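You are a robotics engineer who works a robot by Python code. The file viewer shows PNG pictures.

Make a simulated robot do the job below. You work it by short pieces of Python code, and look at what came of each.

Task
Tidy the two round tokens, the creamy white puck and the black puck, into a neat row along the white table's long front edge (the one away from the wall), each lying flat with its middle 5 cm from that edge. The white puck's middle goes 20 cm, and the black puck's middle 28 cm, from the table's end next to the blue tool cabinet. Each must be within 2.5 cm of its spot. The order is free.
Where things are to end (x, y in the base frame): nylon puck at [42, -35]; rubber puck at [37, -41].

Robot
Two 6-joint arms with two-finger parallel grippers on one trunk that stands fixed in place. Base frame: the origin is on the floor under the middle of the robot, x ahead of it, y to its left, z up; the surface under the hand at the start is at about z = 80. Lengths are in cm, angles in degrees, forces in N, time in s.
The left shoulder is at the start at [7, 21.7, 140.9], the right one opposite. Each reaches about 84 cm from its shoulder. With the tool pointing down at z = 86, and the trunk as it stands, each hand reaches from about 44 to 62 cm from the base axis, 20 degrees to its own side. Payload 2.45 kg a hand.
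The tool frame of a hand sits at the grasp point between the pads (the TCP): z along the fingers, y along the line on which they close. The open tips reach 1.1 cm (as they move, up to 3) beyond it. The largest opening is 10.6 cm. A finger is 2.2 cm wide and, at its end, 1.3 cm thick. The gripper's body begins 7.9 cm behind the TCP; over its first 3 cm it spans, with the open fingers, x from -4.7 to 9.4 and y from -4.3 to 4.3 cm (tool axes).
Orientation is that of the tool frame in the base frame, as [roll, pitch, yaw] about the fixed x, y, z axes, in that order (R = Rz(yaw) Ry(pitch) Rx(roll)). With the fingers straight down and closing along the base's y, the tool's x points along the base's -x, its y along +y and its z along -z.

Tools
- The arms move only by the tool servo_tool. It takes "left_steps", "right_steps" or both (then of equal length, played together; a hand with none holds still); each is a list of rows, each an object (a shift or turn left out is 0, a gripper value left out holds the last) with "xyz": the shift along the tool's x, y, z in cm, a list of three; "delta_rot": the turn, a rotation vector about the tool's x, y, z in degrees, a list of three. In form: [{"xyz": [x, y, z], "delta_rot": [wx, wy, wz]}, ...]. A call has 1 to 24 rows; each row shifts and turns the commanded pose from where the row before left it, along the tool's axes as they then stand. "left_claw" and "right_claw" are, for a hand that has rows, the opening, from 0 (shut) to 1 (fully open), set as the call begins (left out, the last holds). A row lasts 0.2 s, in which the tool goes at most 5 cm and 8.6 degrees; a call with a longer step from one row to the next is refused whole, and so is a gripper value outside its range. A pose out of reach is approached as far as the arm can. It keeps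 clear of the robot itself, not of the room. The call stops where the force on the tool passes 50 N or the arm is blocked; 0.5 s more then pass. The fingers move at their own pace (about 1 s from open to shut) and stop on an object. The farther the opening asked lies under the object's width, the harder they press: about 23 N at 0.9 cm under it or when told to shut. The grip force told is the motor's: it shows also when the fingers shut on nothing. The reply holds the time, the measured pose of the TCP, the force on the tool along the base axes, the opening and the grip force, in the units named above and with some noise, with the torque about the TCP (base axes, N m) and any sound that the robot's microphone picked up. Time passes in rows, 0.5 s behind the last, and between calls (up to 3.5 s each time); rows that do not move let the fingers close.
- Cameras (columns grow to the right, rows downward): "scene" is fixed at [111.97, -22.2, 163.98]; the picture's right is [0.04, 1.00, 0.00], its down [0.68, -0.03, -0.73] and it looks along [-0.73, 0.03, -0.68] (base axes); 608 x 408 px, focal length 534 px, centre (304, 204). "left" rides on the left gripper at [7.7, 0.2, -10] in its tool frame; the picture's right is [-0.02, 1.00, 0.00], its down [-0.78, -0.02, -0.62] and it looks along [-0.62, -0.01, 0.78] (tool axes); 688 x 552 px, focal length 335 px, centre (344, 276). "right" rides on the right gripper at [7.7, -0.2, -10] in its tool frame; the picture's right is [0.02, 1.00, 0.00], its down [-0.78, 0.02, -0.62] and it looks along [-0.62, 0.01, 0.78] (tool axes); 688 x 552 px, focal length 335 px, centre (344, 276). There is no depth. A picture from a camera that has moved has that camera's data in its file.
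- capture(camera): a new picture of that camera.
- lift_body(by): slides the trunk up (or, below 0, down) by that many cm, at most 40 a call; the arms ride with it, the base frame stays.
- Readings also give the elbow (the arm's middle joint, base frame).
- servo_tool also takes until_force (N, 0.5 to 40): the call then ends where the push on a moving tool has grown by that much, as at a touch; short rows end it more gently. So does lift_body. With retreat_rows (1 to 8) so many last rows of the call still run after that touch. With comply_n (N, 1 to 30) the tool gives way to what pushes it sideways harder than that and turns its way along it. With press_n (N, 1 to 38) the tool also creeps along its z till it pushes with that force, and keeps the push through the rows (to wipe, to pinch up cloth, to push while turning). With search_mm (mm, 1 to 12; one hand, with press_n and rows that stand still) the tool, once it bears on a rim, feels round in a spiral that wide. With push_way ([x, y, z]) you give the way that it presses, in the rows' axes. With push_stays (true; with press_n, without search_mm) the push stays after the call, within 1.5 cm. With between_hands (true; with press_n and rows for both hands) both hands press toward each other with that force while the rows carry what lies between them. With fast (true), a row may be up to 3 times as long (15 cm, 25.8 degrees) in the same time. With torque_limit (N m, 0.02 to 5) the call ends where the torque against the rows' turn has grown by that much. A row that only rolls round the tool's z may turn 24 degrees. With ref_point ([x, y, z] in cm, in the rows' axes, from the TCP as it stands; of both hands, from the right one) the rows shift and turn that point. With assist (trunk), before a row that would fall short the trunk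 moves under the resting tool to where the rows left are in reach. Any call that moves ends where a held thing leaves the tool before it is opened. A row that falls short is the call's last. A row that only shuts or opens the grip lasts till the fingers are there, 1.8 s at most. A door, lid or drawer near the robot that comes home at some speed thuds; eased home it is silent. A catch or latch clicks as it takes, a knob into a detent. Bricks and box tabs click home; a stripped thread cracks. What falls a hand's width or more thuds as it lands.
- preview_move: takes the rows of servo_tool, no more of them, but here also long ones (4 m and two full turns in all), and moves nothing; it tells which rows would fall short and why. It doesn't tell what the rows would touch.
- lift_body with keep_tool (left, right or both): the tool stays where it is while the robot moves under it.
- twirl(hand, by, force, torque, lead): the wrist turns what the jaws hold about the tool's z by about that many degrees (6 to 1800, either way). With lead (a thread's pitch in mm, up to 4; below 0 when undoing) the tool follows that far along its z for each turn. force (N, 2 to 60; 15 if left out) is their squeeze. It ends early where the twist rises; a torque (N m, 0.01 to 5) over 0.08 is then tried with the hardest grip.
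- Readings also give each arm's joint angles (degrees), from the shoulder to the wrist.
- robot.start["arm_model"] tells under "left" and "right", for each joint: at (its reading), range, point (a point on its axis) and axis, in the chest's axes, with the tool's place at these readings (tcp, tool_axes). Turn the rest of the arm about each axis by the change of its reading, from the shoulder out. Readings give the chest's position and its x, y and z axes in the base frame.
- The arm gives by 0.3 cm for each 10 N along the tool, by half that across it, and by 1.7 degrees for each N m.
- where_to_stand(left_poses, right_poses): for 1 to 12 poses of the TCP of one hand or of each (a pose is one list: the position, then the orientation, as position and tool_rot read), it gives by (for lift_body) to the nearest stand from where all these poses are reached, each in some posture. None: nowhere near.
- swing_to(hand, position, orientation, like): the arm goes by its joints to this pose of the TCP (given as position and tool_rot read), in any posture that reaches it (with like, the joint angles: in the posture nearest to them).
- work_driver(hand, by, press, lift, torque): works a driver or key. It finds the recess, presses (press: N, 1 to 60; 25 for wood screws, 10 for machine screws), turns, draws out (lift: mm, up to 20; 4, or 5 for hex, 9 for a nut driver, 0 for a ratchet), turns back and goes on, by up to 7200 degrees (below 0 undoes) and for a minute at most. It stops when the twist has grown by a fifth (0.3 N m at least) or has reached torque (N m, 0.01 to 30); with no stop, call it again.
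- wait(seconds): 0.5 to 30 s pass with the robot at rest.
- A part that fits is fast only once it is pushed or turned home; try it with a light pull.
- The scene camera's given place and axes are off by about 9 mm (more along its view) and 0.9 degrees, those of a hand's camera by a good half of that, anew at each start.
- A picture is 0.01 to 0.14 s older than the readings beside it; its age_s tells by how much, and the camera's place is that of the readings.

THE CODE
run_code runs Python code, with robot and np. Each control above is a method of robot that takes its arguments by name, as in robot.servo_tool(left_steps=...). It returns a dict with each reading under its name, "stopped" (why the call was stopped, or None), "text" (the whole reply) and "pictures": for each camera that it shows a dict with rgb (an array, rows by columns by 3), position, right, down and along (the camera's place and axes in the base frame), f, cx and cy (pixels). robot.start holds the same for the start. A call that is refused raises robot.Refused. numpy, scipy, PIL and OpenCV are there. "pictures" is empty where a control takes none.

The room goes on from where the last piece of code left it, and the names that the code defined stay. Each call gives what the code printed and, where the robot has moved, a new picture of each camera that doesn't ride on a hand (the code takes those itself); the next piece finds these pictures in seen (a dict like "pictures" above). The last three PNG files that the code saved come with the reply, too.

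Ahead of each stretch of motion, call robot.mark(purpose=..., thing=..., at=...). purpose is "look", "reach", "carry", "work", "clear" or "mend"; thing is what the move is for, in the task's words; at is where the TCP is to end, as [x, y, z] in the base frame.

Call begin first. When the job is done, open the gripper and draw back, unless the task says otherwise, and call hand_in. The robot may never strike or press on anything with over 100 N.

Request:
begin()

```text
The code runs in /workdir/runs/start0.
t: 0.0
left_position: [53.23, 21.64, 97.34]
left_tool_rot: [179.9, -0.1, 179.9]
left_wrist_force: [0.7, 0.4, 0.2]
left_ft_torque: [-0.05, 0.0, 0.01]
left_grip_width: 10.59
left_grasp_force: 0.0
left_joint angles: [22.0, 0.1, 0.0, 81.7, 0.1, -103.7, -0.1]
left_elbow: [21.11, 21.69, 113.96]
right_position: [35.84, -51.1, 97.34]
right_tool_rot: [179.8, -0.2, -180.0]
right_wrist_force: [0.4, -0.2, 0.8]
right_ft_torque: [0.0, 0.01, 0.01]
right_grip_width: 10.57
right_grasp_force: 0.1
right_joint angles: [-27.7, 78.6, 0.0, 95.1, 76.0, -63.4, 5.6]
right_elbow: [7.15, -50.7, 134.41]
trunk travel left (down, up): [-88.2, 5.8]
chest position: [0.27, -0.17, 140.92]
chest axes: [[1.0, 0.0002, -0.0024], [-0.0002, 1.0, 0.0014], [0.0024, -0.0014, 1.0]]
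at 0 s; pictures: scene
```

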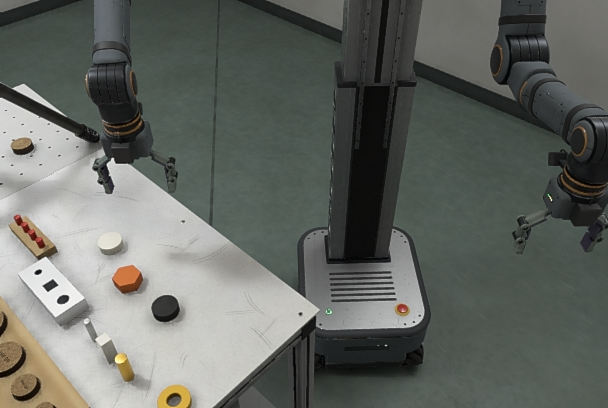

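```python
from PIL import Image
import numpy as np
print(robot.start.keys())
P={}
for c in ['scene','right','left']:
    r=robot.capture(camera=c)
    p=r['pictures'][c]; P[c]=p
    print(c,{k:v for k,v in p.items() if k!='rgb'})
im=Image.fromarray(P['scene']['rgb']); im.resize((1824,1224),Image.LANCZOS).save('s.png')
Image.fromarray(P['right']['rgb']).resize((1376,1104),Image.LANCZOS).save('r.png')
Image.fromarray(P['left']['rgb']).save('l.png')
print(robot.start['arm_model'])
```

```text
dict_keys(['stopped', 'text', 't', 'left_position', 'left_tool_rot', 'left_wrist_force', 'left_ft_torque', 'left_grip_width', 'left_grasp_force', 'left_joint angles', 'left_elbow', 'right_position', 'right_tool_rot', 'right_wrist_force', 'right_ft_torque', 'right_grip_width', 'right_grasp_force', 'right_joint angles', 'right_elbow', 'trunk travel left (down, up)', 'chest position', 'chest axes', 'pictures', 'arm_model'])
scene {'position': array([111.97, -22.2 , 163.98]), 'right': array([0.0416, 0.9991, 0.    ]), 'down': array([ 0.6838, -0.0285, -0.7291]), 'along': array([-0.7285,  0.0303, -0.6844]), 'f': 534.3, 'cx': 304.0, 'cy': 204.0, 'age_s': 0.109}
right {'position': array([ 28.25, -51.18, 107.58]), 'right': array([-0.0225,  0.9998,  0.0023]), 'down': array([0.7846, 0.0162, 0.6198]), 'along': array([ 0.6197,  0.0158, -0.7848]), 'f': 335.0, 'cx': 344.0, 'cy': 276.0, 'age_s': 0.1}
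left {'position': array([ 45.55,  21.82, 107.53]), 'right': array([0.0235, 0.9997, 0.0023]), 'down': array([ 0.7836, -0.0198,  0.6209]), 'along': array([ 0.6208, -0.0128, -0.7838]), 'f': 335.0, 'cx': 344.0, 'cy': 276.0, 'age_s': 0.113}
{'left': {'at': [22.03, 0.07, 0.0, 81.72, 0.07, -103.67, -0.09], 'range': [[-66.0, 170.0], [-23.0, 147.0], [0.0, 0.0], [2.0, 144.0], [-164.0, 164.0], [-115.0, 55.0], [-172.0, 172.0]], 'point': [[6.66, 14.96, 0.04], [6.66, 21.86, 0.03], [10.03, 21.86, -8.24], [20.63, 21.86, -26.41], [31.36, 21.87, -26.81], [52.64, 21.88, -21.55], [52.66, 21.87, -27.05]], 'axis': [[0.0, -1.0, 0.0014], [0.9261, 0.0005, 0.3774], [0.0, 0.0, 0.0], [0.0005, -1.0, 0.0002], [-0.9708, -0.0005, -0.24], [0.0002, -1.0, 0.0013], [-0.0038, 0.0013, 1.0]], 'slides': [False, False, False, False, False, False, False], 'tcp': [52.72, 21.85, -43.25], 'tool_axes': [[-1.0, 0.0014, -0.0038], [0.0014, 1.0, -0.0013], [0.0038, -0.0013, -1.0]]}, 'right': {'at': [-27.67, 78.61, 0.0, 95.1, 76.05, -63.4, 5.59], 'range': [[-66.0, 170.0], [-23.0, 147.0], [0.0, 0.0], [2.0, 144.0], [-164.0, 164.0], [-115.0, 55.0], [-172.0, 172.0]], 'point': [[6.66, -14.58, 0.08], [6.66, -21.48, 0.09], [5.85, -30.23, -1.46], [6.57, -50.66, -6.45], [15.73, -52.66, -11.67], [35.27, -50.76, -21.42], [35.29, -50.77, -26.92]], 'axis': [[0.0, -1.0, 0.0014], [-0.8868, 0.0006, 0.4622], [0.0, 0.0, 0.0], [0.4531, -0.1962, 0.8696], [0.8914, 0.0866, -0.4449], [0.0976, -0.9952, 0.0019], [0.0034, -0.0015, -1.0]], 'slides': [False, False, False, False, False, False, False], 'tcp': [35.35, -50.79, -43.12], 'tool_axes': [[-1.0, -0.0003, -0.0034], [-0.0003, 1.0, -0.0015], [0.0034, -0.0015, -1.0]]}}
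at 0 s; pictures: s.png, r.png, l.png
```

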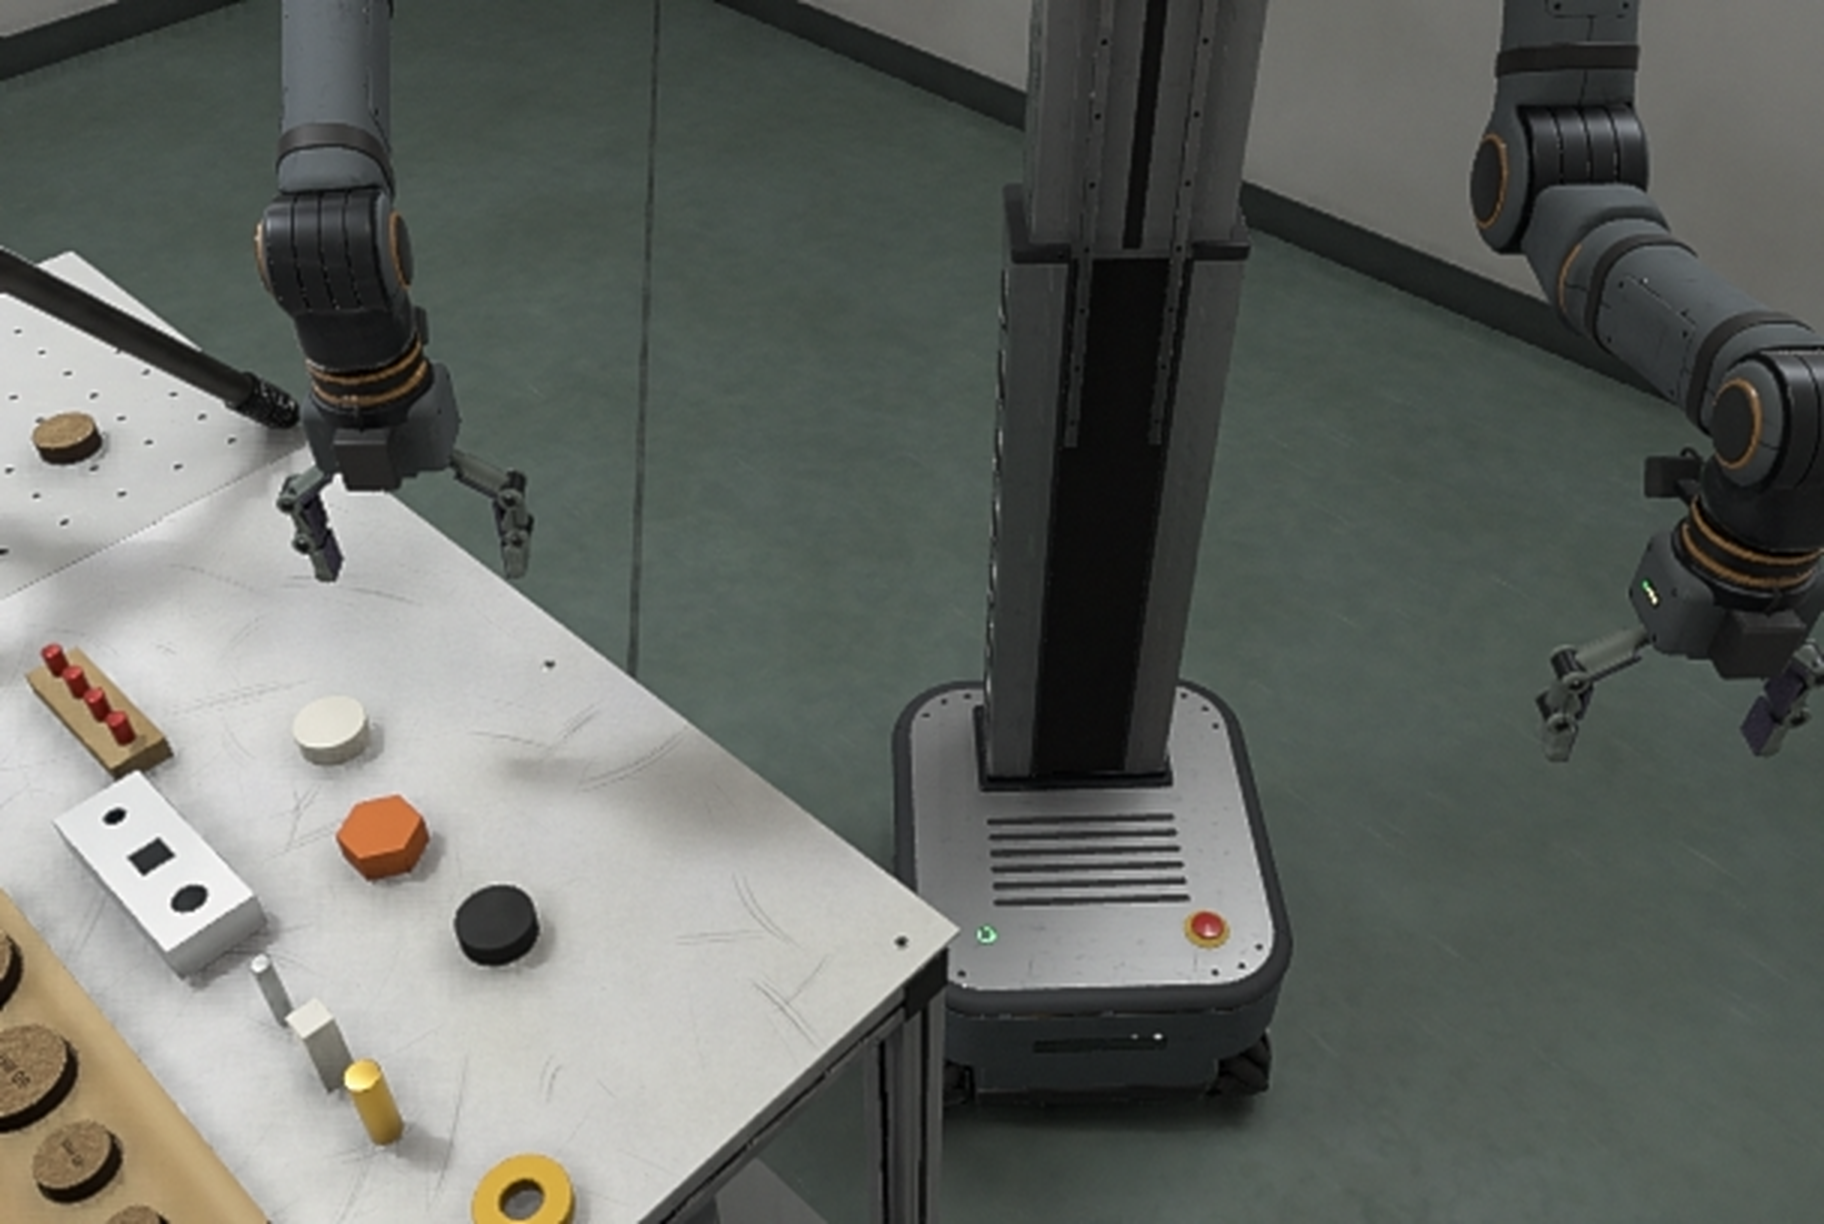

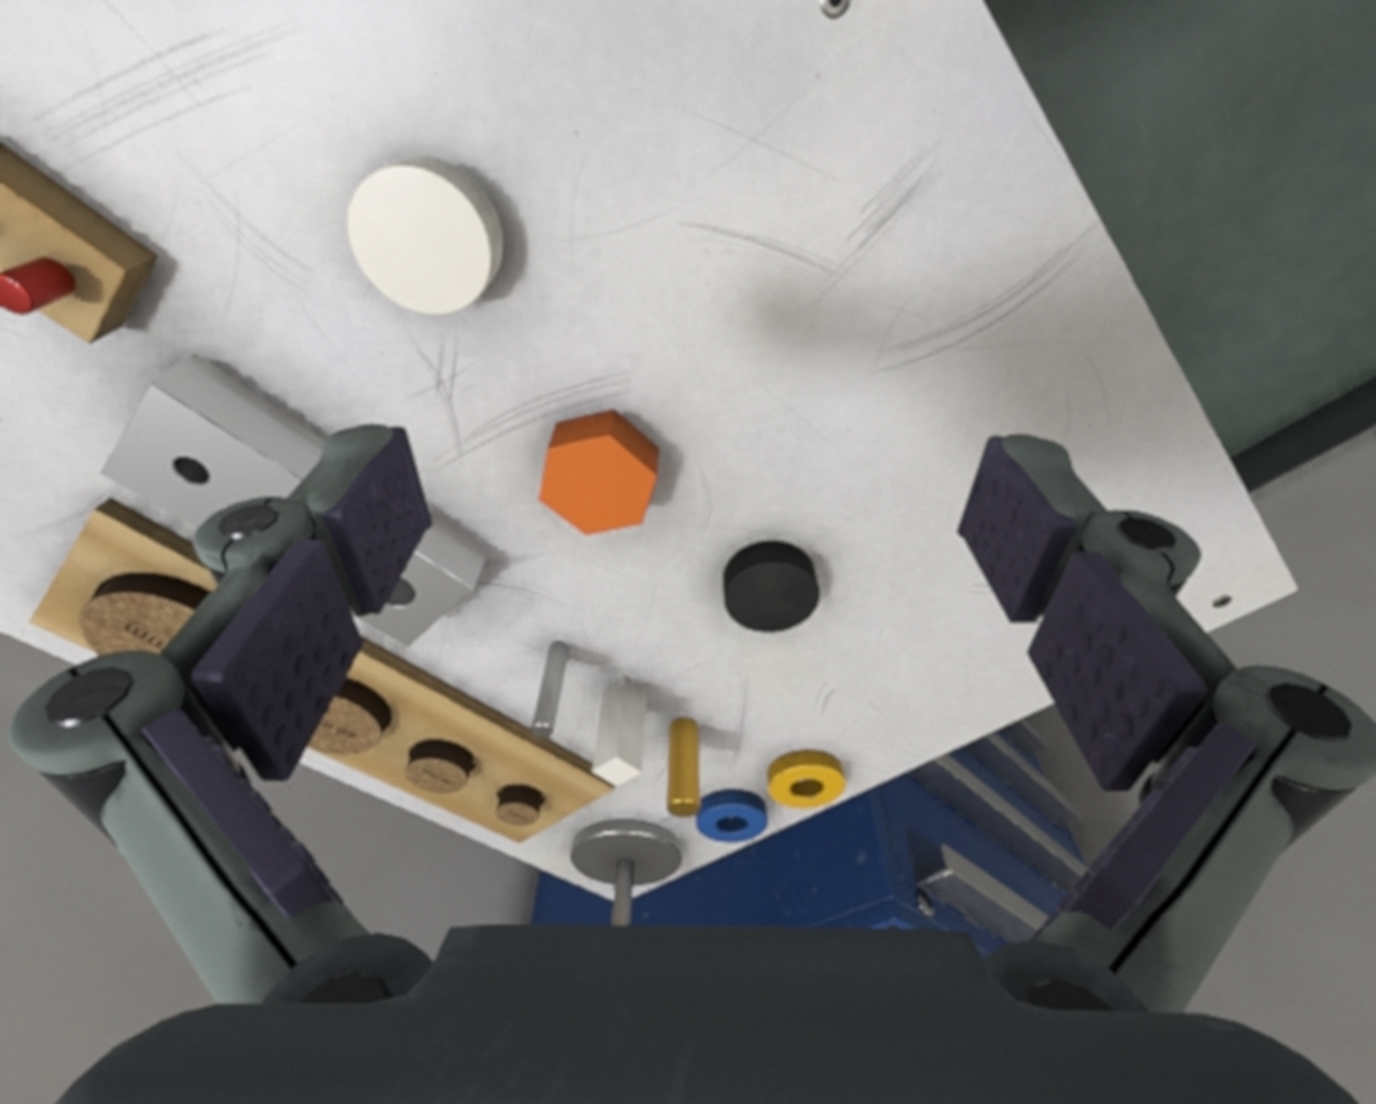

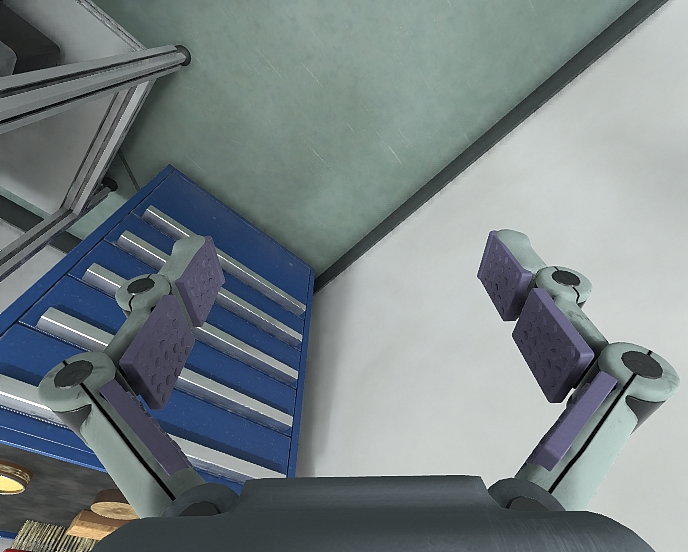

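```python
def ray(p,u,v):
    d=p['along']+p['right']*(u-p['cx'])/p['f']+p['down']*(v-p['cy'])/p['f']
    return np.array(p['position']),d/np.linalg.norm(d)
def onz(p,u,v,z):
    o,d=ray(p,u,v); return o+d*(z-o[2])/d[2]
def tri(rs):
    A=sum(np.eye(3)-np.outer(d,d) for o,d in rs); b=sum((np.eye(3)-np.outer(d,d))@o for o,d in rs)
    x=np.linalg.solve(A,b); return x,[np.linalg.norm(np.cross(x-o,d)) for o,d in rs]
def proj(p,X):
    d=np.array(X)-p['position']; z=d@p['along']
    return np.array([p['cx']+p['f']*(d@p['right'])/z,p['cy']+p['f']*(d@p['down'])/z]).T
pts={'corner':((957,930),(1297,588)),'hole1':((901,941),(1221,601)),'hole2':((549,664),(835,3)),'white':((331,722),(420,239)),'black':((496,917),(771,595)),'orange':((383,828),(598,485)),'ytop':((364,1075),(683,806))}
np.set_printoptions(precision=2,suppress=True)
for k,(s,r) in pts.items():
    s=np.array(s)/3;r=np.array(r)/2
    print(k,tri([ray(P['scene'],*s),ray(P['right'],*r)]),onz(P['scene'],*s,80),onz(P['right'],*r,80))
for r in [(985,0),(1297,588),(1050,706),(640,897)]:
    print(onz(P['right'],r[0]/2,r[1]/2,80))
for s in [(390,494),(957,930),(640,1222)]:
    print(onz(P['scene'],s[0]/3,s[1]/3,80))
im=Image.fromarray(P['right']['rgb']).crop((150,60,440,340)).resize((1450,1400),Image.BICUBIC);im.save('r.png')
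im=Image.fromarray(P['scene']['rgb']).crop((80,215,200,335)).resize((1200,1200),Image.BICUBIC);im.save('s.png')
```

```text
corner (array([ 51.97, -16.89,  79.86]), [np.float64(0.04516939949609036), np.float64(0.04516939949609161)]) [ 52.04 -16.86  80.  ] [ 51.86 -17.12  80.  ]
hole1 (array([ 52.87, -20.58,  80.  ]), [np.float64(0.190297964335321), np.float64(0.1902979643353139)]) [ 52.72 -20.43  80.  ] [ 52.9  -20.81  80.  ]
hole2 (array([ 27.44, -45.98,  80.06]), [np.float64(0.5171720697999411), np.float64(0.5171720697999728)]) [ 27.08 -45.55  80.  ] [ 27.65 -46.44  80.  ]
white (array([ 34.34, -59.87,  82.28]), [np.float64(0.49356558994678207), np.float64(0.49356558994676863)]) [ 32.31 -60.37  80.  ] [ 34.97 -61.23  80.  ]
black (array([ 51.23, -45.96,  81.79]), [np.float64(0.36562235469639753), np.float64(0.36562235469638593)]) [ 49.82 -46.12  80.  ] [ 52.96 -45.97  80.  ]
orange (array([ 44.24, -54.28,  82.46]), [np.float64(0.46737478446745434), np.float64(0.46737478446746195)]) [ 42.21 -54.74  80.  ] [ 45.97 -55.09  80.  ]
ytop (array([ 64.37, -50.36,  85.84]), [np.float64(0.25707309785210614), np.float64(0.2570730978520975)]) [ 60.81 -52.18  80.  ] [ 74.26 -50.45  80.  ]
[ 27.47 -41.68  80.  ]
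[ 51.86 -17.12  80.  ]
[ 62.14 -27.1   80.  ]
[ 88.96 -53.99  80.  ]
[  6.47 -61.21  80.  ]
[ 52.04 -16.86  80.  ]
[ 70.47 -35.3   80.  ]
at 0 s; pictures: r.png, s.png
```

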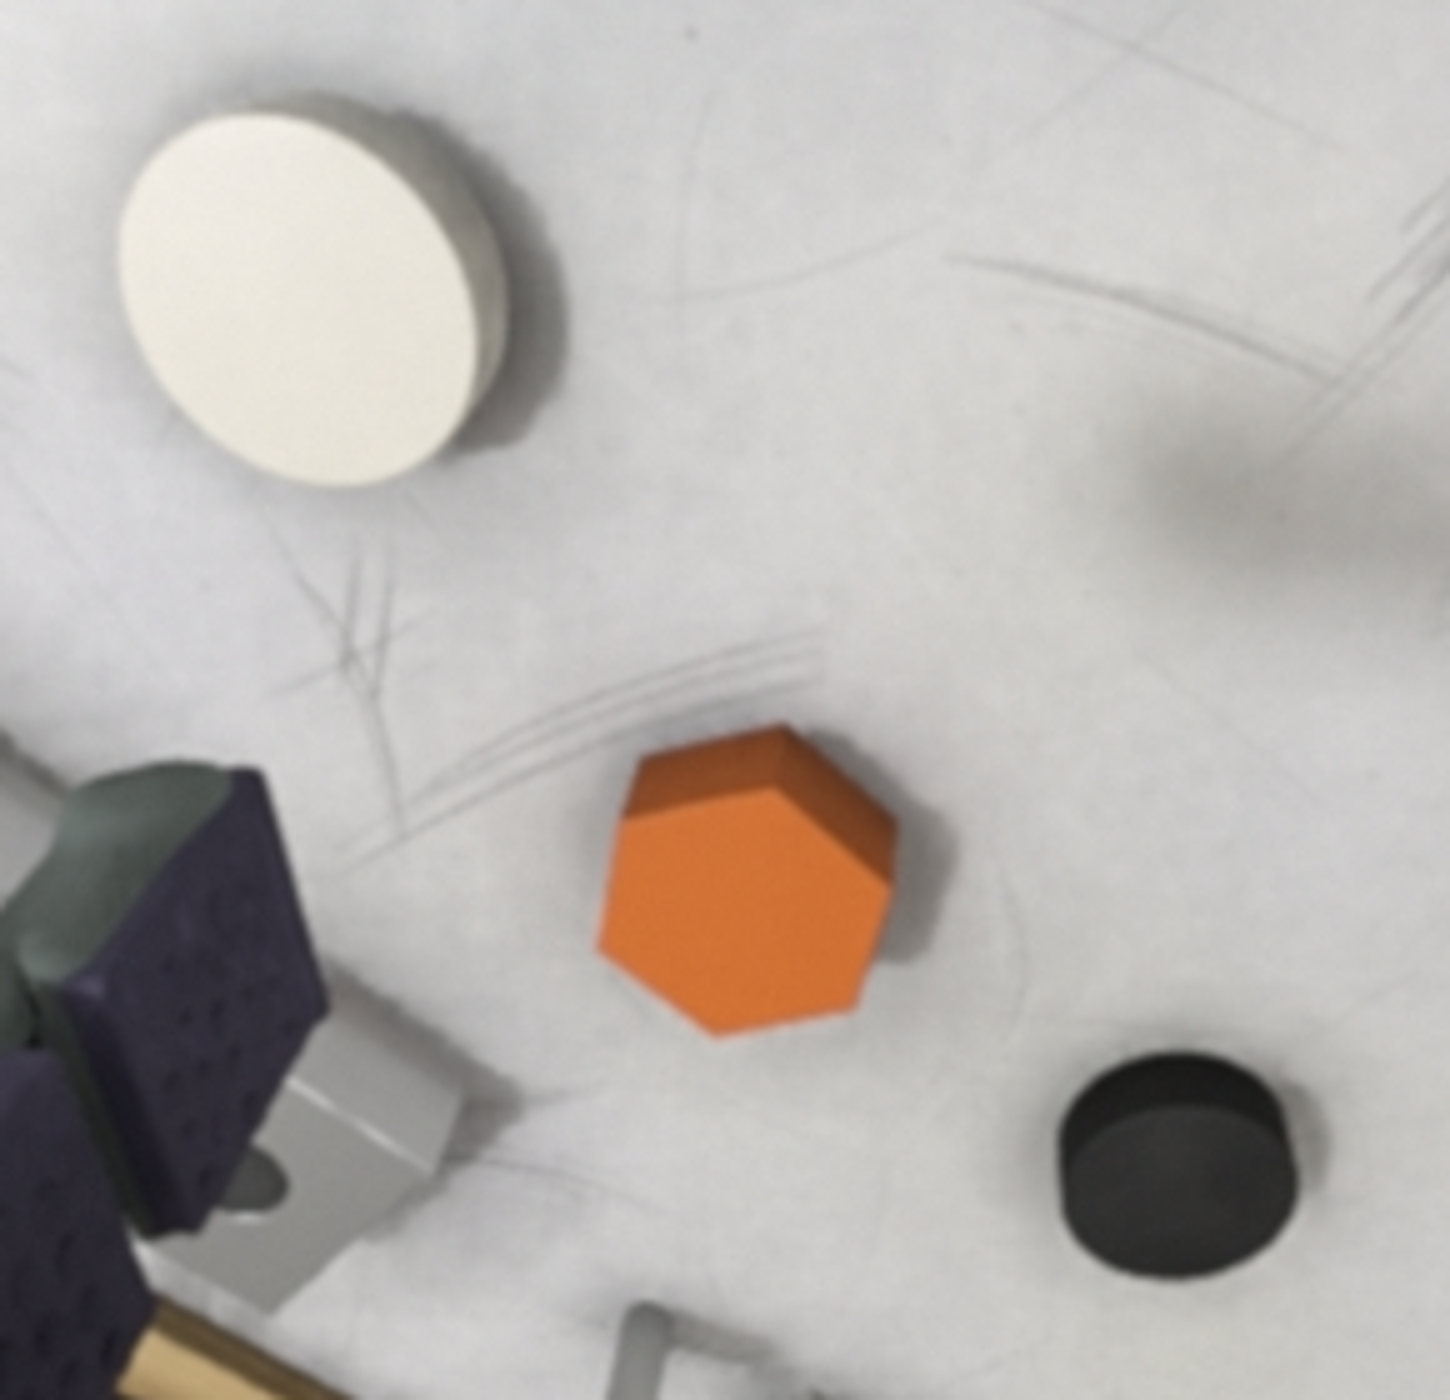

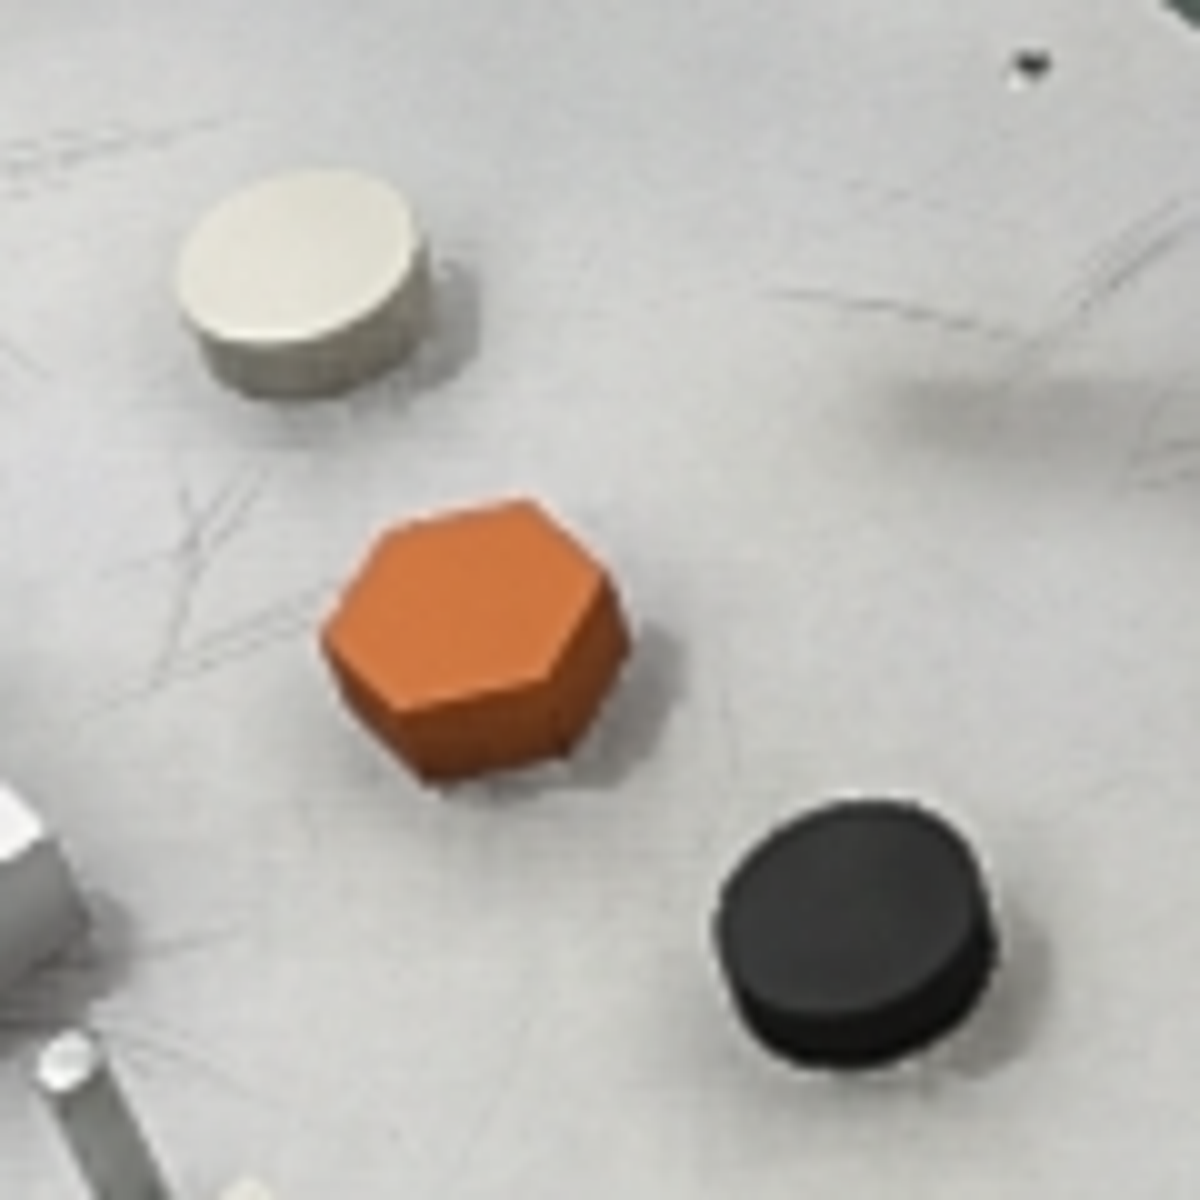

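```python
from scipy.optimize import least_squares
from scipy.spatial.transform import Rotation as Rot
def circ(p,uv,z):
    X=np.array([onz(p,u,v,z)[:2] for u,v in uv])
    r=least_squares(lambda q:np.linalg.norm(X-q[:2],axis=1)-q[2],[*X.mean(0),2.5])
    return r.x, np.abs(r.fun).max()
def rc(l): return [(150+u/5,60+v/5) for u,v in l]
def sc(l): return [(80+u/10,215+v/10) for u,v in l]
wr=rc([(119,260),(150,165),(250,113),(350,143),(440,235),(477,350),(440,450),(340,487),(230,450),(150,365)])
br=rc([(1062,1190),(1100,1130),(1185,1104),(1270,1130),(1298,1185),(1260,1250),(1175,1278),(1095,1255)])
ws=sc([(177,280),(230,202),(330,170),(400,192),(418,235),(370,305),(265,341),(195,320)])
bs=sc([(717,925),(770,838),(875,799),(955,830),(975,885),(930,970),(825,1012),(745,985)])
for z in [81.5,82,82.5]:
    print(z,circ(P['right'],wr,z),circ(P['scene'],ws,z))
    print(z,circ(P['right'],br,z),circ(P['scene'],bs,z))
print(onz(P['right'],*rc([(1180,1050)])[0],80), onz(P['scene'],*sc([(850,1069)])[0],80))
print(onz(P['right'],*rc([(503,280)])[0],80), onz(P['scene'],*sc([(290,399)])[0],80))
for yaw in [180,135,150,-150]:
    print(yaw,robot.where_to_stand(right_poses=[[34.4,-60.3,82,180,0,yaw],[42,-35,82,180,0,yaw],[51,-46.3,82,180,0,yaw],[36.6,-40.8,82,180,0,yaw],[36.6,-40.8,92,180,0,yaw]])['text'])
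```

```text
81.5 (array([ 34.83, -60.72,   2.52]), np.float64(0.052742308728976006)) (array([ 33.66, -59.82,   2.44]), np.float64(0.06400752773176555))
81.5 (array([ 51.81, -46.19,   2.46]), np.float64(0.023661489229770183)) (array([ 50.86, -45.81,   2.39]), np.float64(0.06478891558321953))
82 (array([ 34.7 , -60.54,   2.47]), np.float64(0.05173114483697683)) (array([ 34.13, -59.59,   2.42]), np.float64(0.06361950926795412))
82 (array([ 51.36, -46.29,   2.42]), np.float64(0.02320785637196332)) (array([ 51.23, -45.67,   2.37]), np.float64(0.0643961602472074))
82.5 (array([ 34.58, -60.35,   2.42]), np.float64(0.050719980951822397)) (array([ 34.61, -59.36,   2.41]), np.float64(0.0632314907839322))
82.5 (array([ 50.91, -46.39,   2.37]), np.float64(0.022754223513540506)) (array([ 51.6 , -45.52,   2.36]), np.float64(0.06400340491354983))
[ 49.15 -46.3   80.  ] [ 53.51 -45.64  80.  ]
[ 34.66 -58.08  80.  ] [ 36.38 -59.75  80.  ]
180 by: -10.0
135 by: -10.0
150 by: -10.0
-150 by: -10.0
at 0 s; pictures: scene
```

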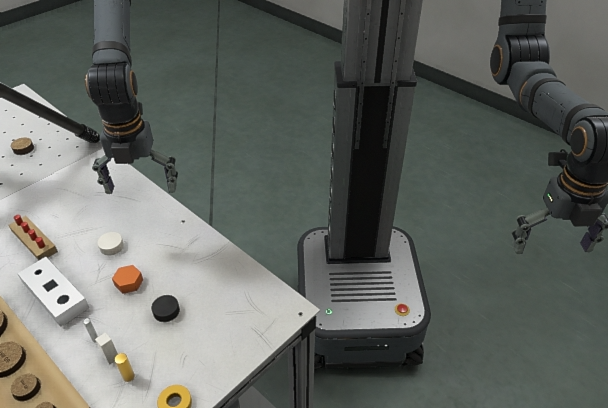

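```python
def Rm(rpy): return Rot.from_euler('xyz',rpy,degrees=True)
def rows_from(p0,R0,poses):
    rows=[];p=np.array(p0,float);R=R0
    for q,S in poses:
        q=np.array(q,float)
        rows.append({'xyz':[float(a) for a in R.inv().apply(q-p)],'delta_rot':[float(a) for a in (R.inv()*S).as_rotvec(degrees=True)]})
        p,R=q,S
    return rows
st=robot.start
p0=np.array(st['right_position']);R0=Rm(st['right_tool_rot'])
G=Rm([180,0,205])
print(robot.preview_move(right_steps=rows_from(p0,R0,[([35.2,-60.4,97],G),([35.2,-60.4,90],G),([35.2,-60.4,83],G),([42,-35,88],G),([42,-35,83],G),([52,-46.3,88],G),([52,-46.3,83],G),([36.6,-40.8,83],G)]))['text'])
print(robot.where_to_stand(right_poses=[[35.2,-60.3,83,180,0,205],[42,-35,82.5,180,0,205],[52,-46.3,83,180,0,205],[36.6,-40.8,82.5,180,0,205],[36.6,-40.8,95,180,0,205],[42,-35,90,180,0,205]])['text'])
im=Image.fromarray(P['right']['rgb'])
a=im.crop((130,200,240,320)).resize((770,840),Image.BICUBIC);b=im.crop((460,200,570,320)).resize((770,840),Image.BICUBIC)
c=Image.new('RGB',(1540,840));c.paste(a,(0,0));c.paste(b,(770,0));c.save('r.png')
```

```text
every row is in reach
by: None
at 0 s; pictures: scene, r.png
```

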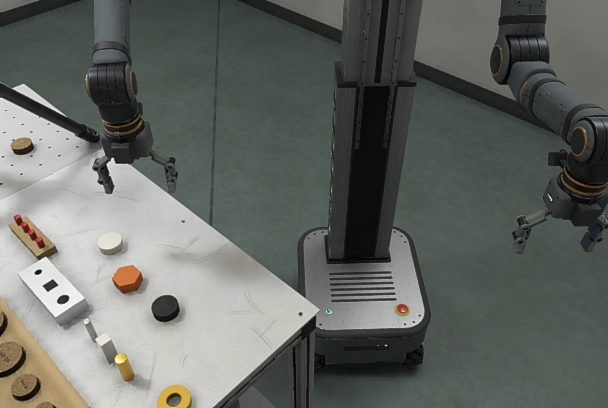

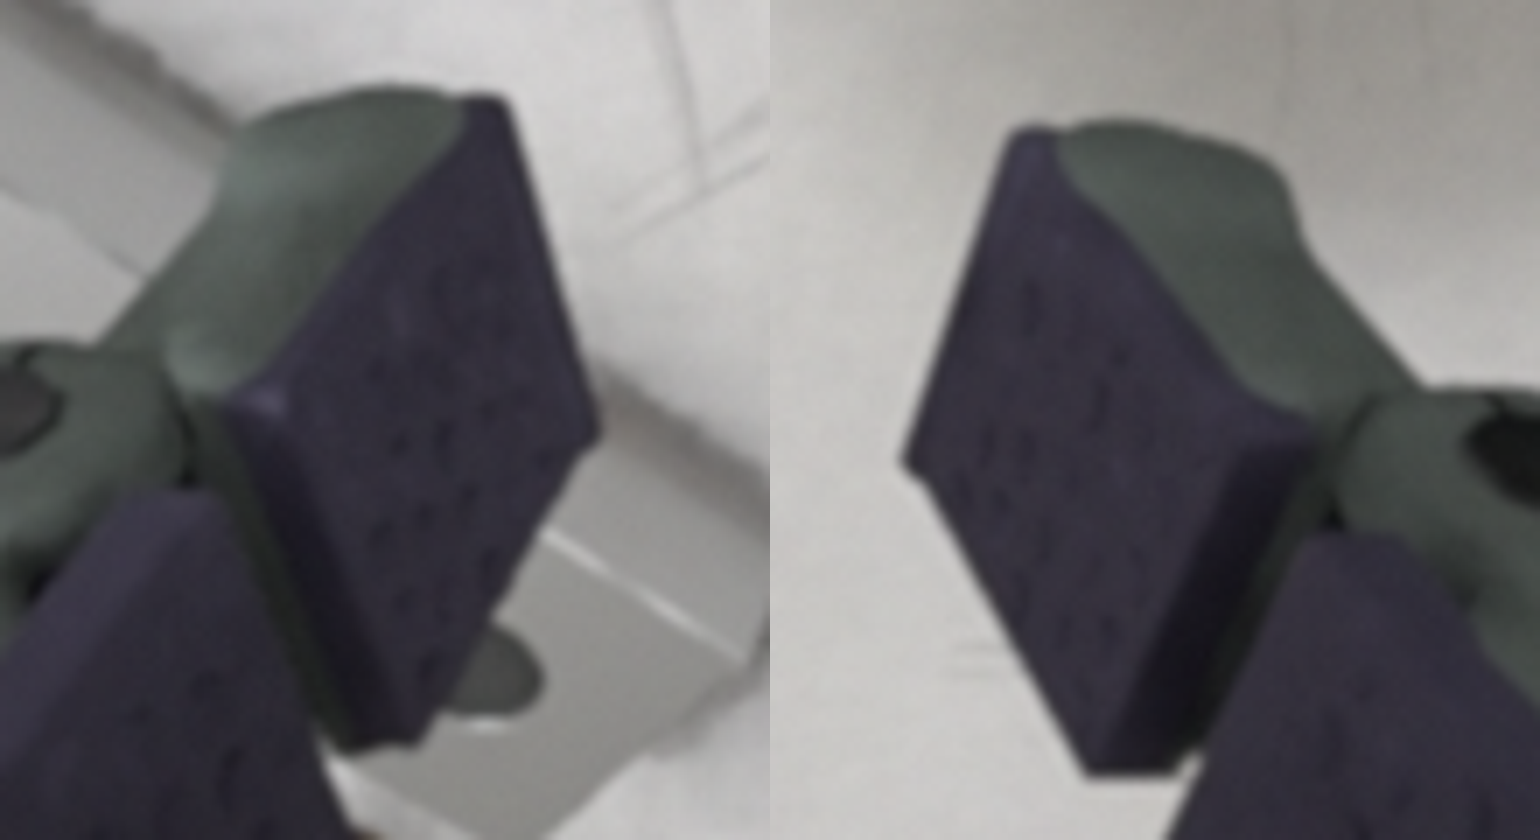

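```python
def toolcam(p,pos,R):
    q=dict(p); q['position']=R.inv().apply(p['position']-np.array(pos))
    for k in ['right','down','along']: q[k]=R.inv().apply(p[k])
    return q
tc=toolcam(P['right'],p0,R0)
def padpair(tc,a,b,w):
    o,d1=ray(tc,*a);_,d2=ray(tc,*b)
    d1=d1/(d1@tc['along']);d2=d2/(d2@tc['along'])
    t=w/(d2[1]-d1[1]); return o+t*d1,o+t*d2
L=lambda u,v:(130+u/7,200+v/7); Rr=lambda u,v:(460+(u-770)/7,200+v/7)
for a,b in [((508,97),(1008,130)),((603,432),(900,462)),((420,742),(1088,777)),((280,410),(1245,445))]:
    print(padpair(tc,L(*a),Rr(*b),10.57))
tl=toolcam(P['left'],st['left_position'],Rm(st['left_tool_rot']))
for a,b in [((211,236),(490,231)),((225,281),(477,276))]:
    print('left',padpair(tl,a,b,10.59))
for y in [-5.3,5.3]:
    for x in [-1.1,1.1]:
        print(x,y,proj(P['scene'],p0+R0.apply([x,y,1.1]))*3, proj(P['scene'],np.array(st['left_position'])+Rm(st['left_tool_rot']).apply([x,y,1.1]))*3)

from scipy.spatial.transform import Slerp
from scipy.special import comb
def path(ctrl,Ra,Rb,n):
    ctrl=np.array(ctrl,float);m=len(ctrl)-1
    t=np.linspace(0,1,400)
    C=sum(comb(m,i)*((1-t)**(m-i)*t**i)[:,None]*ctrl[i] for i in range(m+1))
    s=np.r_[0,np.cumsum(np.linalg.norm(np.diff(C,axis=0),axis=1))];s/=s[-1]
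    u=np.arange(1,n+1)/n;u=0.75*(0.5-0.5*np.cos(np.pi*u))+0.25*u
    sl=Slerp([0,1],Rot.concatenate([Ra,Rb]))
    return [(np.array([np.interp(a,s,C[:,k]) for k in range(3)]),sl(min(a,1))) for a in u]
for yaw in [195,205]:
    G=Rm([180,0,yaw])
    poses=[([35.3,-60.4,89],G),([35.3,-60.4,82.5],G),([35.3,-60,87],G),([38,-48,89],G),([42,-35,87],G),([42,-35,82.5],G),([42,-35,88],G),([52,-46.3,88],G),([52,-46.3,82.5],G),([52,-46.3,87],G),([36.6,-40.8,87],G),([36.6,-40.8,82.5],G),([36.6,-40.8,88],G),([36,-45,96],G)]
    print(robot.preview_move(right_steps=rows_from(p0,R0,poses))['text'])
```

```text
(array([ 1.71, -5.06,  0.69]), array([1.82, 5.51, 0.6 ]))
(array([-0.44, -5.03,  0.7 ]), array([-0.33,  5.54,  0.6 ]))
(array([-0.26, -5.04, -2.06]), array([-0.16,  5.53, -2.15]))
(array([ 1.75, -5.06, -2.16]), array([ 1.88,  5.51, -2.23]))
left (array([ 1.08, -5.  ,  0.72]), array([1.  , 5.59, 0.84]))
left (array([-1.12, -5.  ,  0.71]), array([-1.18,  5.59,  0.84]))
-1.1 -5.3 [314.35 597.12] [1558.4   770.92]
1.1 -5.3 [322.3  573.54] [1545.51  741.62]
-1.1 5.3 [485.36 591.91] [1745.26  764.99]
1.1 5.3 [490.61 568.47] [1729.14  735.89]
every row is in reach
every row is in reach
at 0 s; pictures: scene
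```

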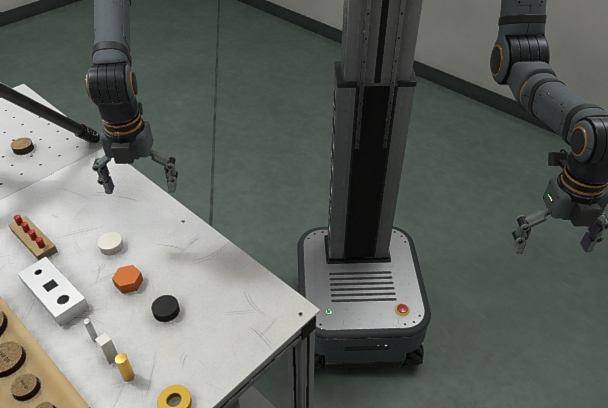

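```python
G=Rm([180,0,205])
cmd=[p0.copy(),R0]
def go(ctrl,n,R=None,claw=None,**kw):
    R=G if R is None else R
    poses=path([cmd[0]]+list(ctrl),cmd[1],R,n)
    rows=rows_from(cmd[0],cmd[1],poses)
    if claw is not None: kw['right_claw']=claw
    r=robot.servo_tool(right_steps=rows,**kw)
    if r['stopped']: cmd[0]=np.array(r['right_position']);cmd[1]=Rm(r['right_tool_rot'])
    else: cmd[0],cmd[1]=poses[-1]
    show(r);return r
def show(r):
    print({k:v for k,v in r.items() if k.startswith('right') or k in('stopped','t','chest position') or 'sound' in k})
def hand(r):
    p=dict(robot.capture(camera='right')['pictures']['right'])
    p['position']=p['position']-Rm(r['right_tool_rot']).apply([0.7,0.24,-0.35])
    Image.fromarray(p['rgb']).resize((1376,1104),Image.BICUBIC).save('r.png');return p
robot.mark(purpose='reach',thing='white puck',at=[35.3,-60.6,83.2])
r=go([[35.3,-60.6,96],[35.3,-60.6,88]],9,claw=0.72)
print(r['text'])
h1=hand(r)
```

```text
{'stopped': None, 't': 3.1, 'right_position': [35.08, -60.46, 88.25], 'right_tool_rot': [180.0, 0.1, -155.1], 'right_wrist_force': [0.0, 0.3, 0.9], 'right_ft_torque': [-0.01, -0.01, -0.03], 'right_grip_width': 7.6, 'right_grasp_force': 0.0, 'right_joint angles': [-2.7, 52.6, 0.0, 59.5, 58.0, -69.5, -50.4], 'right_elbow': [8.92, -45.04, 122.7], "right joints allow a turn about the tool's z of": [220.0, -120.0], 'chest position': [0.26, -0.18, 140.92]}
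t: 3.1
left_position: [53.24, 21.64, 97.37]
left_tool_rot: [179.9, -0.1, 179.9]
left_wrist_force: [0.2, -0.3, -0.3]
left_ft_torque: [-0.01, -0.03, -0.01]
left_grip_width: 10.59
left_grasp_force: 0.0
left_joint angles: [22.1, 0.1, 0.0, 81.7, 0.0, -103.7, -0.1]
left_elbow: [20.81, 21.76, 114.49]
right_position: [35.08, -60.46, 88.25]
right_tool_rot: [180.0, 0.1, -155.1]
right_wrist_force: [0.0, 0.3, 0.9]
right_ft_torque: [-0.01, -0.01, -0.03]
right_grip_width: 7.6
right_grasp_force: 0.0
right_joint angles: [-2.7, 52.6, 0.0, 59.5, 58.0, -69.5, -50.4]
right_elbow: [8.92, -45.04, 122.7]
right joints allow a turn about the tool's z of: [220.0, -120.0]
trunk travel left (down, up): [-88.2, 5.8]
chest position: [0.26, -0.18, 140.92]
chest axes: [[1.0, 0.0, -0.0024], [0.0, 1.0, 0.0014], [0.0024, -0.0014, 1.0]]
at 3 s; pictures: scene, r.png
```

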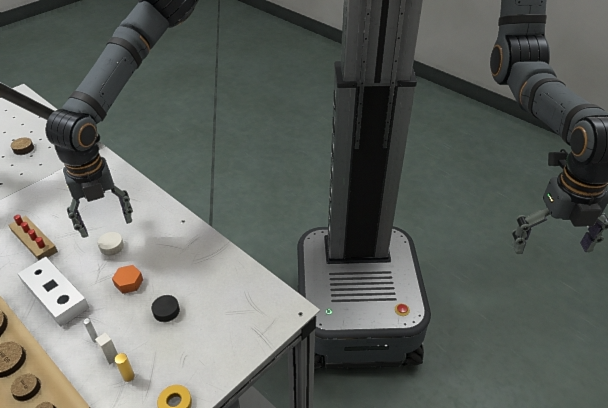

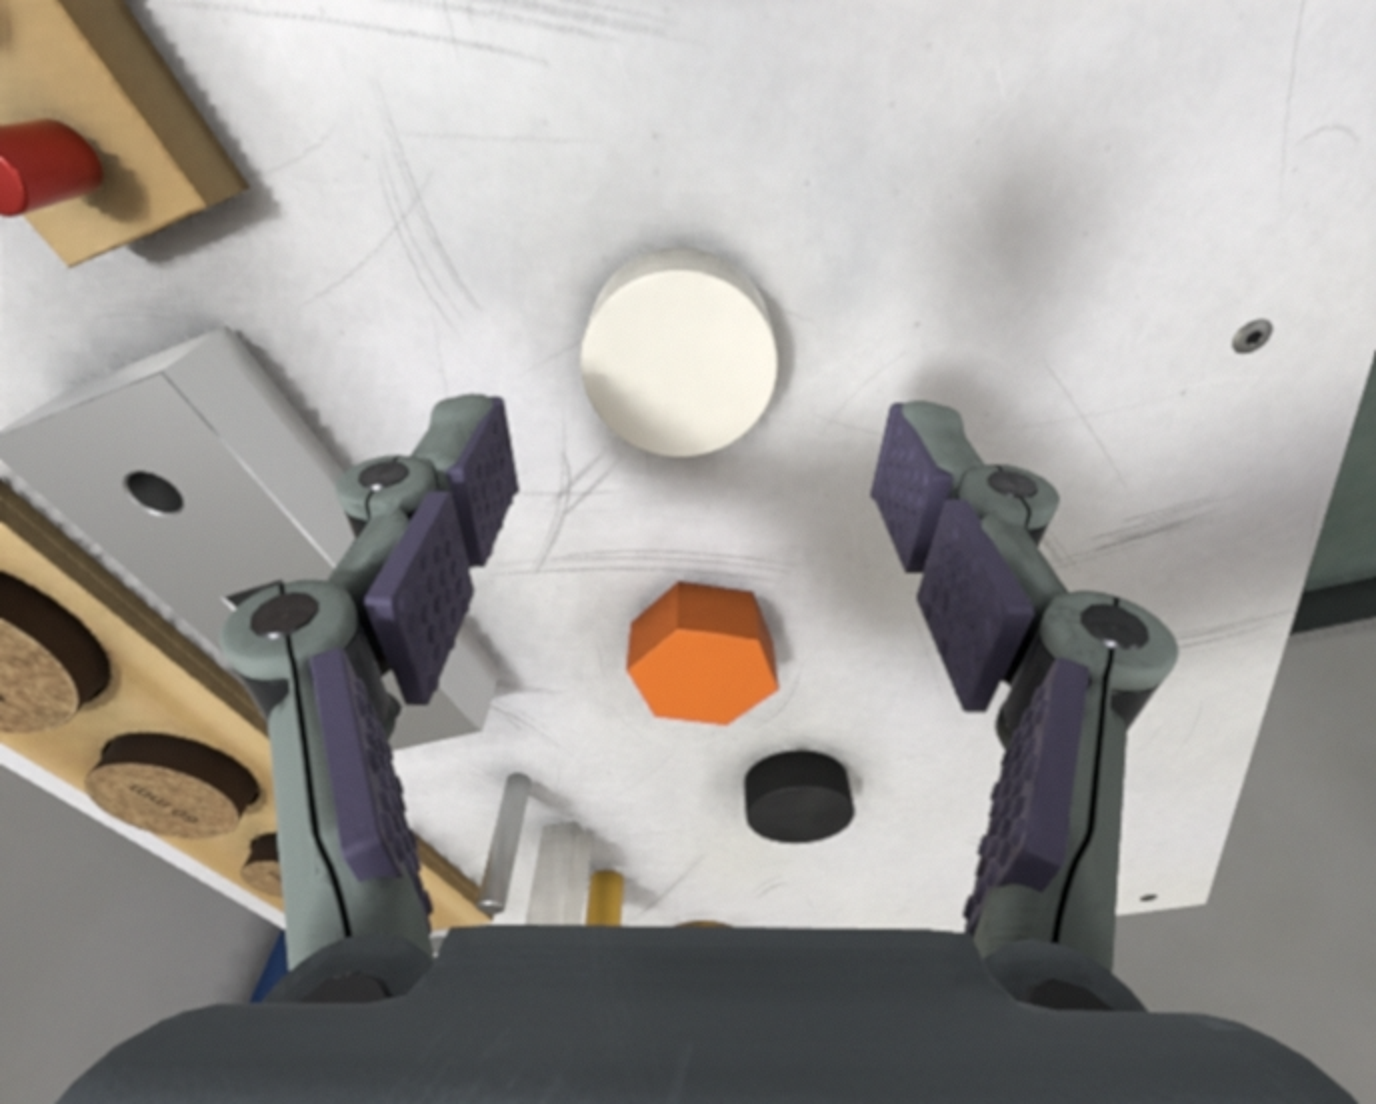

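```python
h0=dict(P['right']);h0['position']=h0['position']-R0.apply([0.7,0.24,-0.35])
H=lambda l:[(u/2,v/2) for u,v in l]
w1=H([(581,360),(610,298),(680,269),(750,298),(777,362),(750,428),(682,457),(610,428)])
for z in [81.5,82,82.5]: print(z,circ(h1,w1,z),circ(h0,wr,z))
for k,a,b in [('hole2',(835,2),(1252,336)),('hole1',(1221,601),(1148,897)),('corner',(1297,588),(1207,903)),('wood',(156,257),(248,186)),('blk',(196,354),(226,327)),('hexv',(540,499),(627,668)),('hexv2',(657,474),(778,688)),('hexv3',(611,435),(680,629)),('speck',(576,133),(917,325))]:
    print(k,tri([ray(h0,a[0]/2,a[1]/2),ray(h1,b[0]/2,b[1]/2)]))
t1=toolcam(h1,r['right_position'],Rm(r['right_tool_rot']))
for a,b in [((502,398),(892,404)),((519,488),(871,494))]:
    print(padpair(t1,*H([a,b]),7.6))
for a in [(1376,350),(1290,635),(1207,903)]: print(onz(h1,a[0]/2,a[1]/2,80))
```

```text
81.5 (array([ 35.34, -60.91,   2.5 ]), np.float64(0.022926750651200756)) (array([ 35.44, -60.83,   2.48]), np.float64(0.052027866947296886))
82 (array([ 35.14, -61.  ,   2.42]), np.float64(0.022223097137178183)) (array([ 35.31, -60.65,   2.43]), np.float64(0.051016703061883106))
82.5 (array([ 34.94, -61.09,   2.34]), np.float64(0.021519443620841017)) (array([ 35.19, -60.46,   2.39]), np.float64(0.050005539187033765))
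hole2 (array([ 28.25, -46.65,  79.42]), [np.float64(0.06937820920952052), np.float64(0.06937820920951838)])
hole1 (array([ 54.05, -20.42,  79.08]), [np.float64(0.04362923099383461), np.float64(0.043629230993834534)])
corner (array([ 52.87, -16.82,  79.2 ]), [np.float64(0.05141790397159178), np.float64(0.051417903971598115)])
wood (array([ 36.66, -72.22,  79.13]), [np.float64(0.03697768584203456), np.float64(0.03697768584202807)])
blk (array([ 40.77, -72.54,  78.95]), [np.float64(0.037410644918361845), np.float64(0.03741064491836454)])
hexv (array([ 46.24, -57.76,  81.57]), [np.float64(0.006596931649850252), np.float64(0.006596931649843519)])
hexv2 (array([ 44.73, -52.38,  81.65]), [np.float64(0.014281065568845784), np.float64(0.014281065568862042)])
hexv3 (array([ 45.57, -55.22,  78.27]), [np.float64(0.9060059744454809), np.float64(0.9060059744454858)])
speck (array([ 32.07, -55.24,  79.43]), [np.float64(0.023281648431376367), np.float64(0.023281648431378407)])
(array([ 1.17, -3.95,  2.54]), array([1.25, 3.65, 2.46]))
(array([-0.97, -3.93,  2.64]), array([-0.91,  3.67,  2.55]))
[ 26.96 -43.78  80.  ]
[ 35.21 -35.45  80.  ]
[ 51.78 -18.87  80.  ]
at 3 s; pictures: none, as the robot has not moved
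```

```python
r1=r
views=[(p0,R0),(np.array(r1['right_position']),Rm(r1['right_tool_rot']))]
# name: (on table, scene px*3, view0 px*2, view1 px*2)
obs={'hole2':(1,(549,664),(835,2),(1252,336)),'hole1':(1,(901,941),(1221,601),(1148,897)),'corner':(1,(957,930),(1297,588),(1207,903)),
'wood':(1,(173,755),(156,257),(248,186)),'blk':(1,None,(196,354),(226,327)),'speck':(1,None,(576,133),(917,325)),
'hexa':(0,(336,836),(539.2,499),(656,716)),'hexb':(0,(422,817),(656.4,474.4),(761,638)),'hexc':(0,(398,795),(610,435),(680,629)),'hexd':(0,(403,848),(643,523),(778,688)),'hexe':(0,(360,858),(587,535.6),(726,725)),'hexf':(0,(356,804),(548,449),(627,668))}
pads=[(L(508,97),Rr(1008,130),L(603,432),Rr(900,462),10.57)]
def adj(c,e):
    q=dict(c);D=Rot.from_rotvec(e[3:],degrees=True);q['position']=c['position']+e[:3]
    for k in ['right','down','along']: q[k]=D.apply(c[k])
    return q
def world(c,pos,R):
    q=dict(c);q['position']=R.apply(c['position'])+np.array(pos)
    for k in ['right','down','along']: q[k]=R.apply(c[k])
    return q
names=list(obs)
X0=np.array([tri([ray(h0,*np.array(obs[k][2])/2),ray(h1,*np.array(obs[k][3])/2)])[0] for k in names])
def res(x):
    c=adj(tc,x[:6]);s=adj(P['scene'],x[6:12]);zt=x[12];X=x[14:].reshape(-1,3)
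    o=[x[:3]/0.35,x[3:6]/0.35,x[6:9]/0.7,x[9:12]/0.6,[(zt-80)/0.6,(x[13]-1.0)/0.2]]
    for k,Y in zip(names,X):
        ob=obs[k]
        if ob[0]: o.append([(Y[2]-zt)/0.05])
        if ob[1]: o.append((proj(s,Y)-np.array(ob[1])/3)/0.6)
        for v,u in zip(views,ob[2:]):
            if u: o.append((proj(world(c,*v),Y)-np.array(u)/2)/1.0)
    for a,b,c_,d,w in pads:
        for u,Y in [(a,[1.08,-w/2,x[13]]),(b,[1.08,w/2,x[13]]),(c_,[-1.08,-w/2,x[13]]),(d,[-1.08,w/2,x[13]])]: o.append((proj(c,Y)-np.array(u))/1.5)
    return np.concatenate(o)
sol=least_squares(res,np.r_[np.zeros(12),80,1,X0.ravel()],loss='soft_l1')
x=sol.x;print(x[:14],np.abs(sol.fun).max());print(np.sqrt(np.diag(np.linalg.inv(sol.jac.T@sol.jac)))[:14])
for k,Y in zip(names,x[14:].reshape(-1,3)): print(k,Y)
TC=adj(tc,x[:6]);SC=adj(P['scene'],x[6:12]);a0=world(TC,*views[0]);a1=world(TC,*views[1])
for z in [81.3,81.6,82]: print(z,circ(a1,w1,z)[0],circ(a0,wr,z)[0],circ(SC,ws,z)[0],circ(a0,br,z)[0],circ(SC,bs,z)[0])
for a,b in [((502,398),(892,404)),((519,488),(871,494))]: print(padpair(TC,*H([a,b]),7.6))
```

```text
[-0.62 -0.14  0.3   0.34 -0.35  0.41 -0.29 -0.09 -0.23 -0.24 -0.37  0.72
 80.08  0.91] 34.79968438423316
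[0.06 0.07 0.2  0.18 0.2  0.24 0.59 0.58 0.6  0.3  0.34 0.28 0.22 0.2 ]
hole2 [ 28.4  -46.82  80.09]
hole1 [ 53.53 -21.7   80.08]
corner [ 52.58 -18.06  80.07]
wood [ 36.43 -71.83  80.09]
blk [ 40.4  -72.14  80.08]
speck [ 32.1  -55.23  80.09]
hexa [ 44.75 -57.17  84.99]
hexb [ 44.5  -52.95  80.49]
hexc [ 42.78 -54.61  81.96]
hexd [ 46.24 -53.22  81.53]
hexe [ 47.69 -55.62  82.86]
hexf [ 44.12 -57.06  83.49]
81.3 [ 35.66 -60.65   2.6 ] [ 35.54 -61.06   2.52] [ 34.71 -61.07   2.42] [ 52.64 -46.65   2.47] [ 51.62 -46.92   2.37]
81.6 [ 35.54 -60.7    2.55] [ 35.46 -60.95   2.49] [ 34.99 -60.92   2.41] [ 52.37 -46.71   2.44] [ 51.84 -46.83   2.37]
82 [ 35.37 -60.77   2.49] [ 35.36 -60.8    2.45] [ 35.36 -60.74   2.4 ] [ 52.   -46.78   2.4 ] [ 52.13 -46.71   2.35]
(array([ 1.1 , -3.8 ,  2.11]), array([1.12, 3.8 , 2.09]))
(array([-1.05, -3.8 ,  2.19]), array([-1.03,  3.8 ,  2.16]))
at 3 s; pictures: none, as the robot has not moved
```

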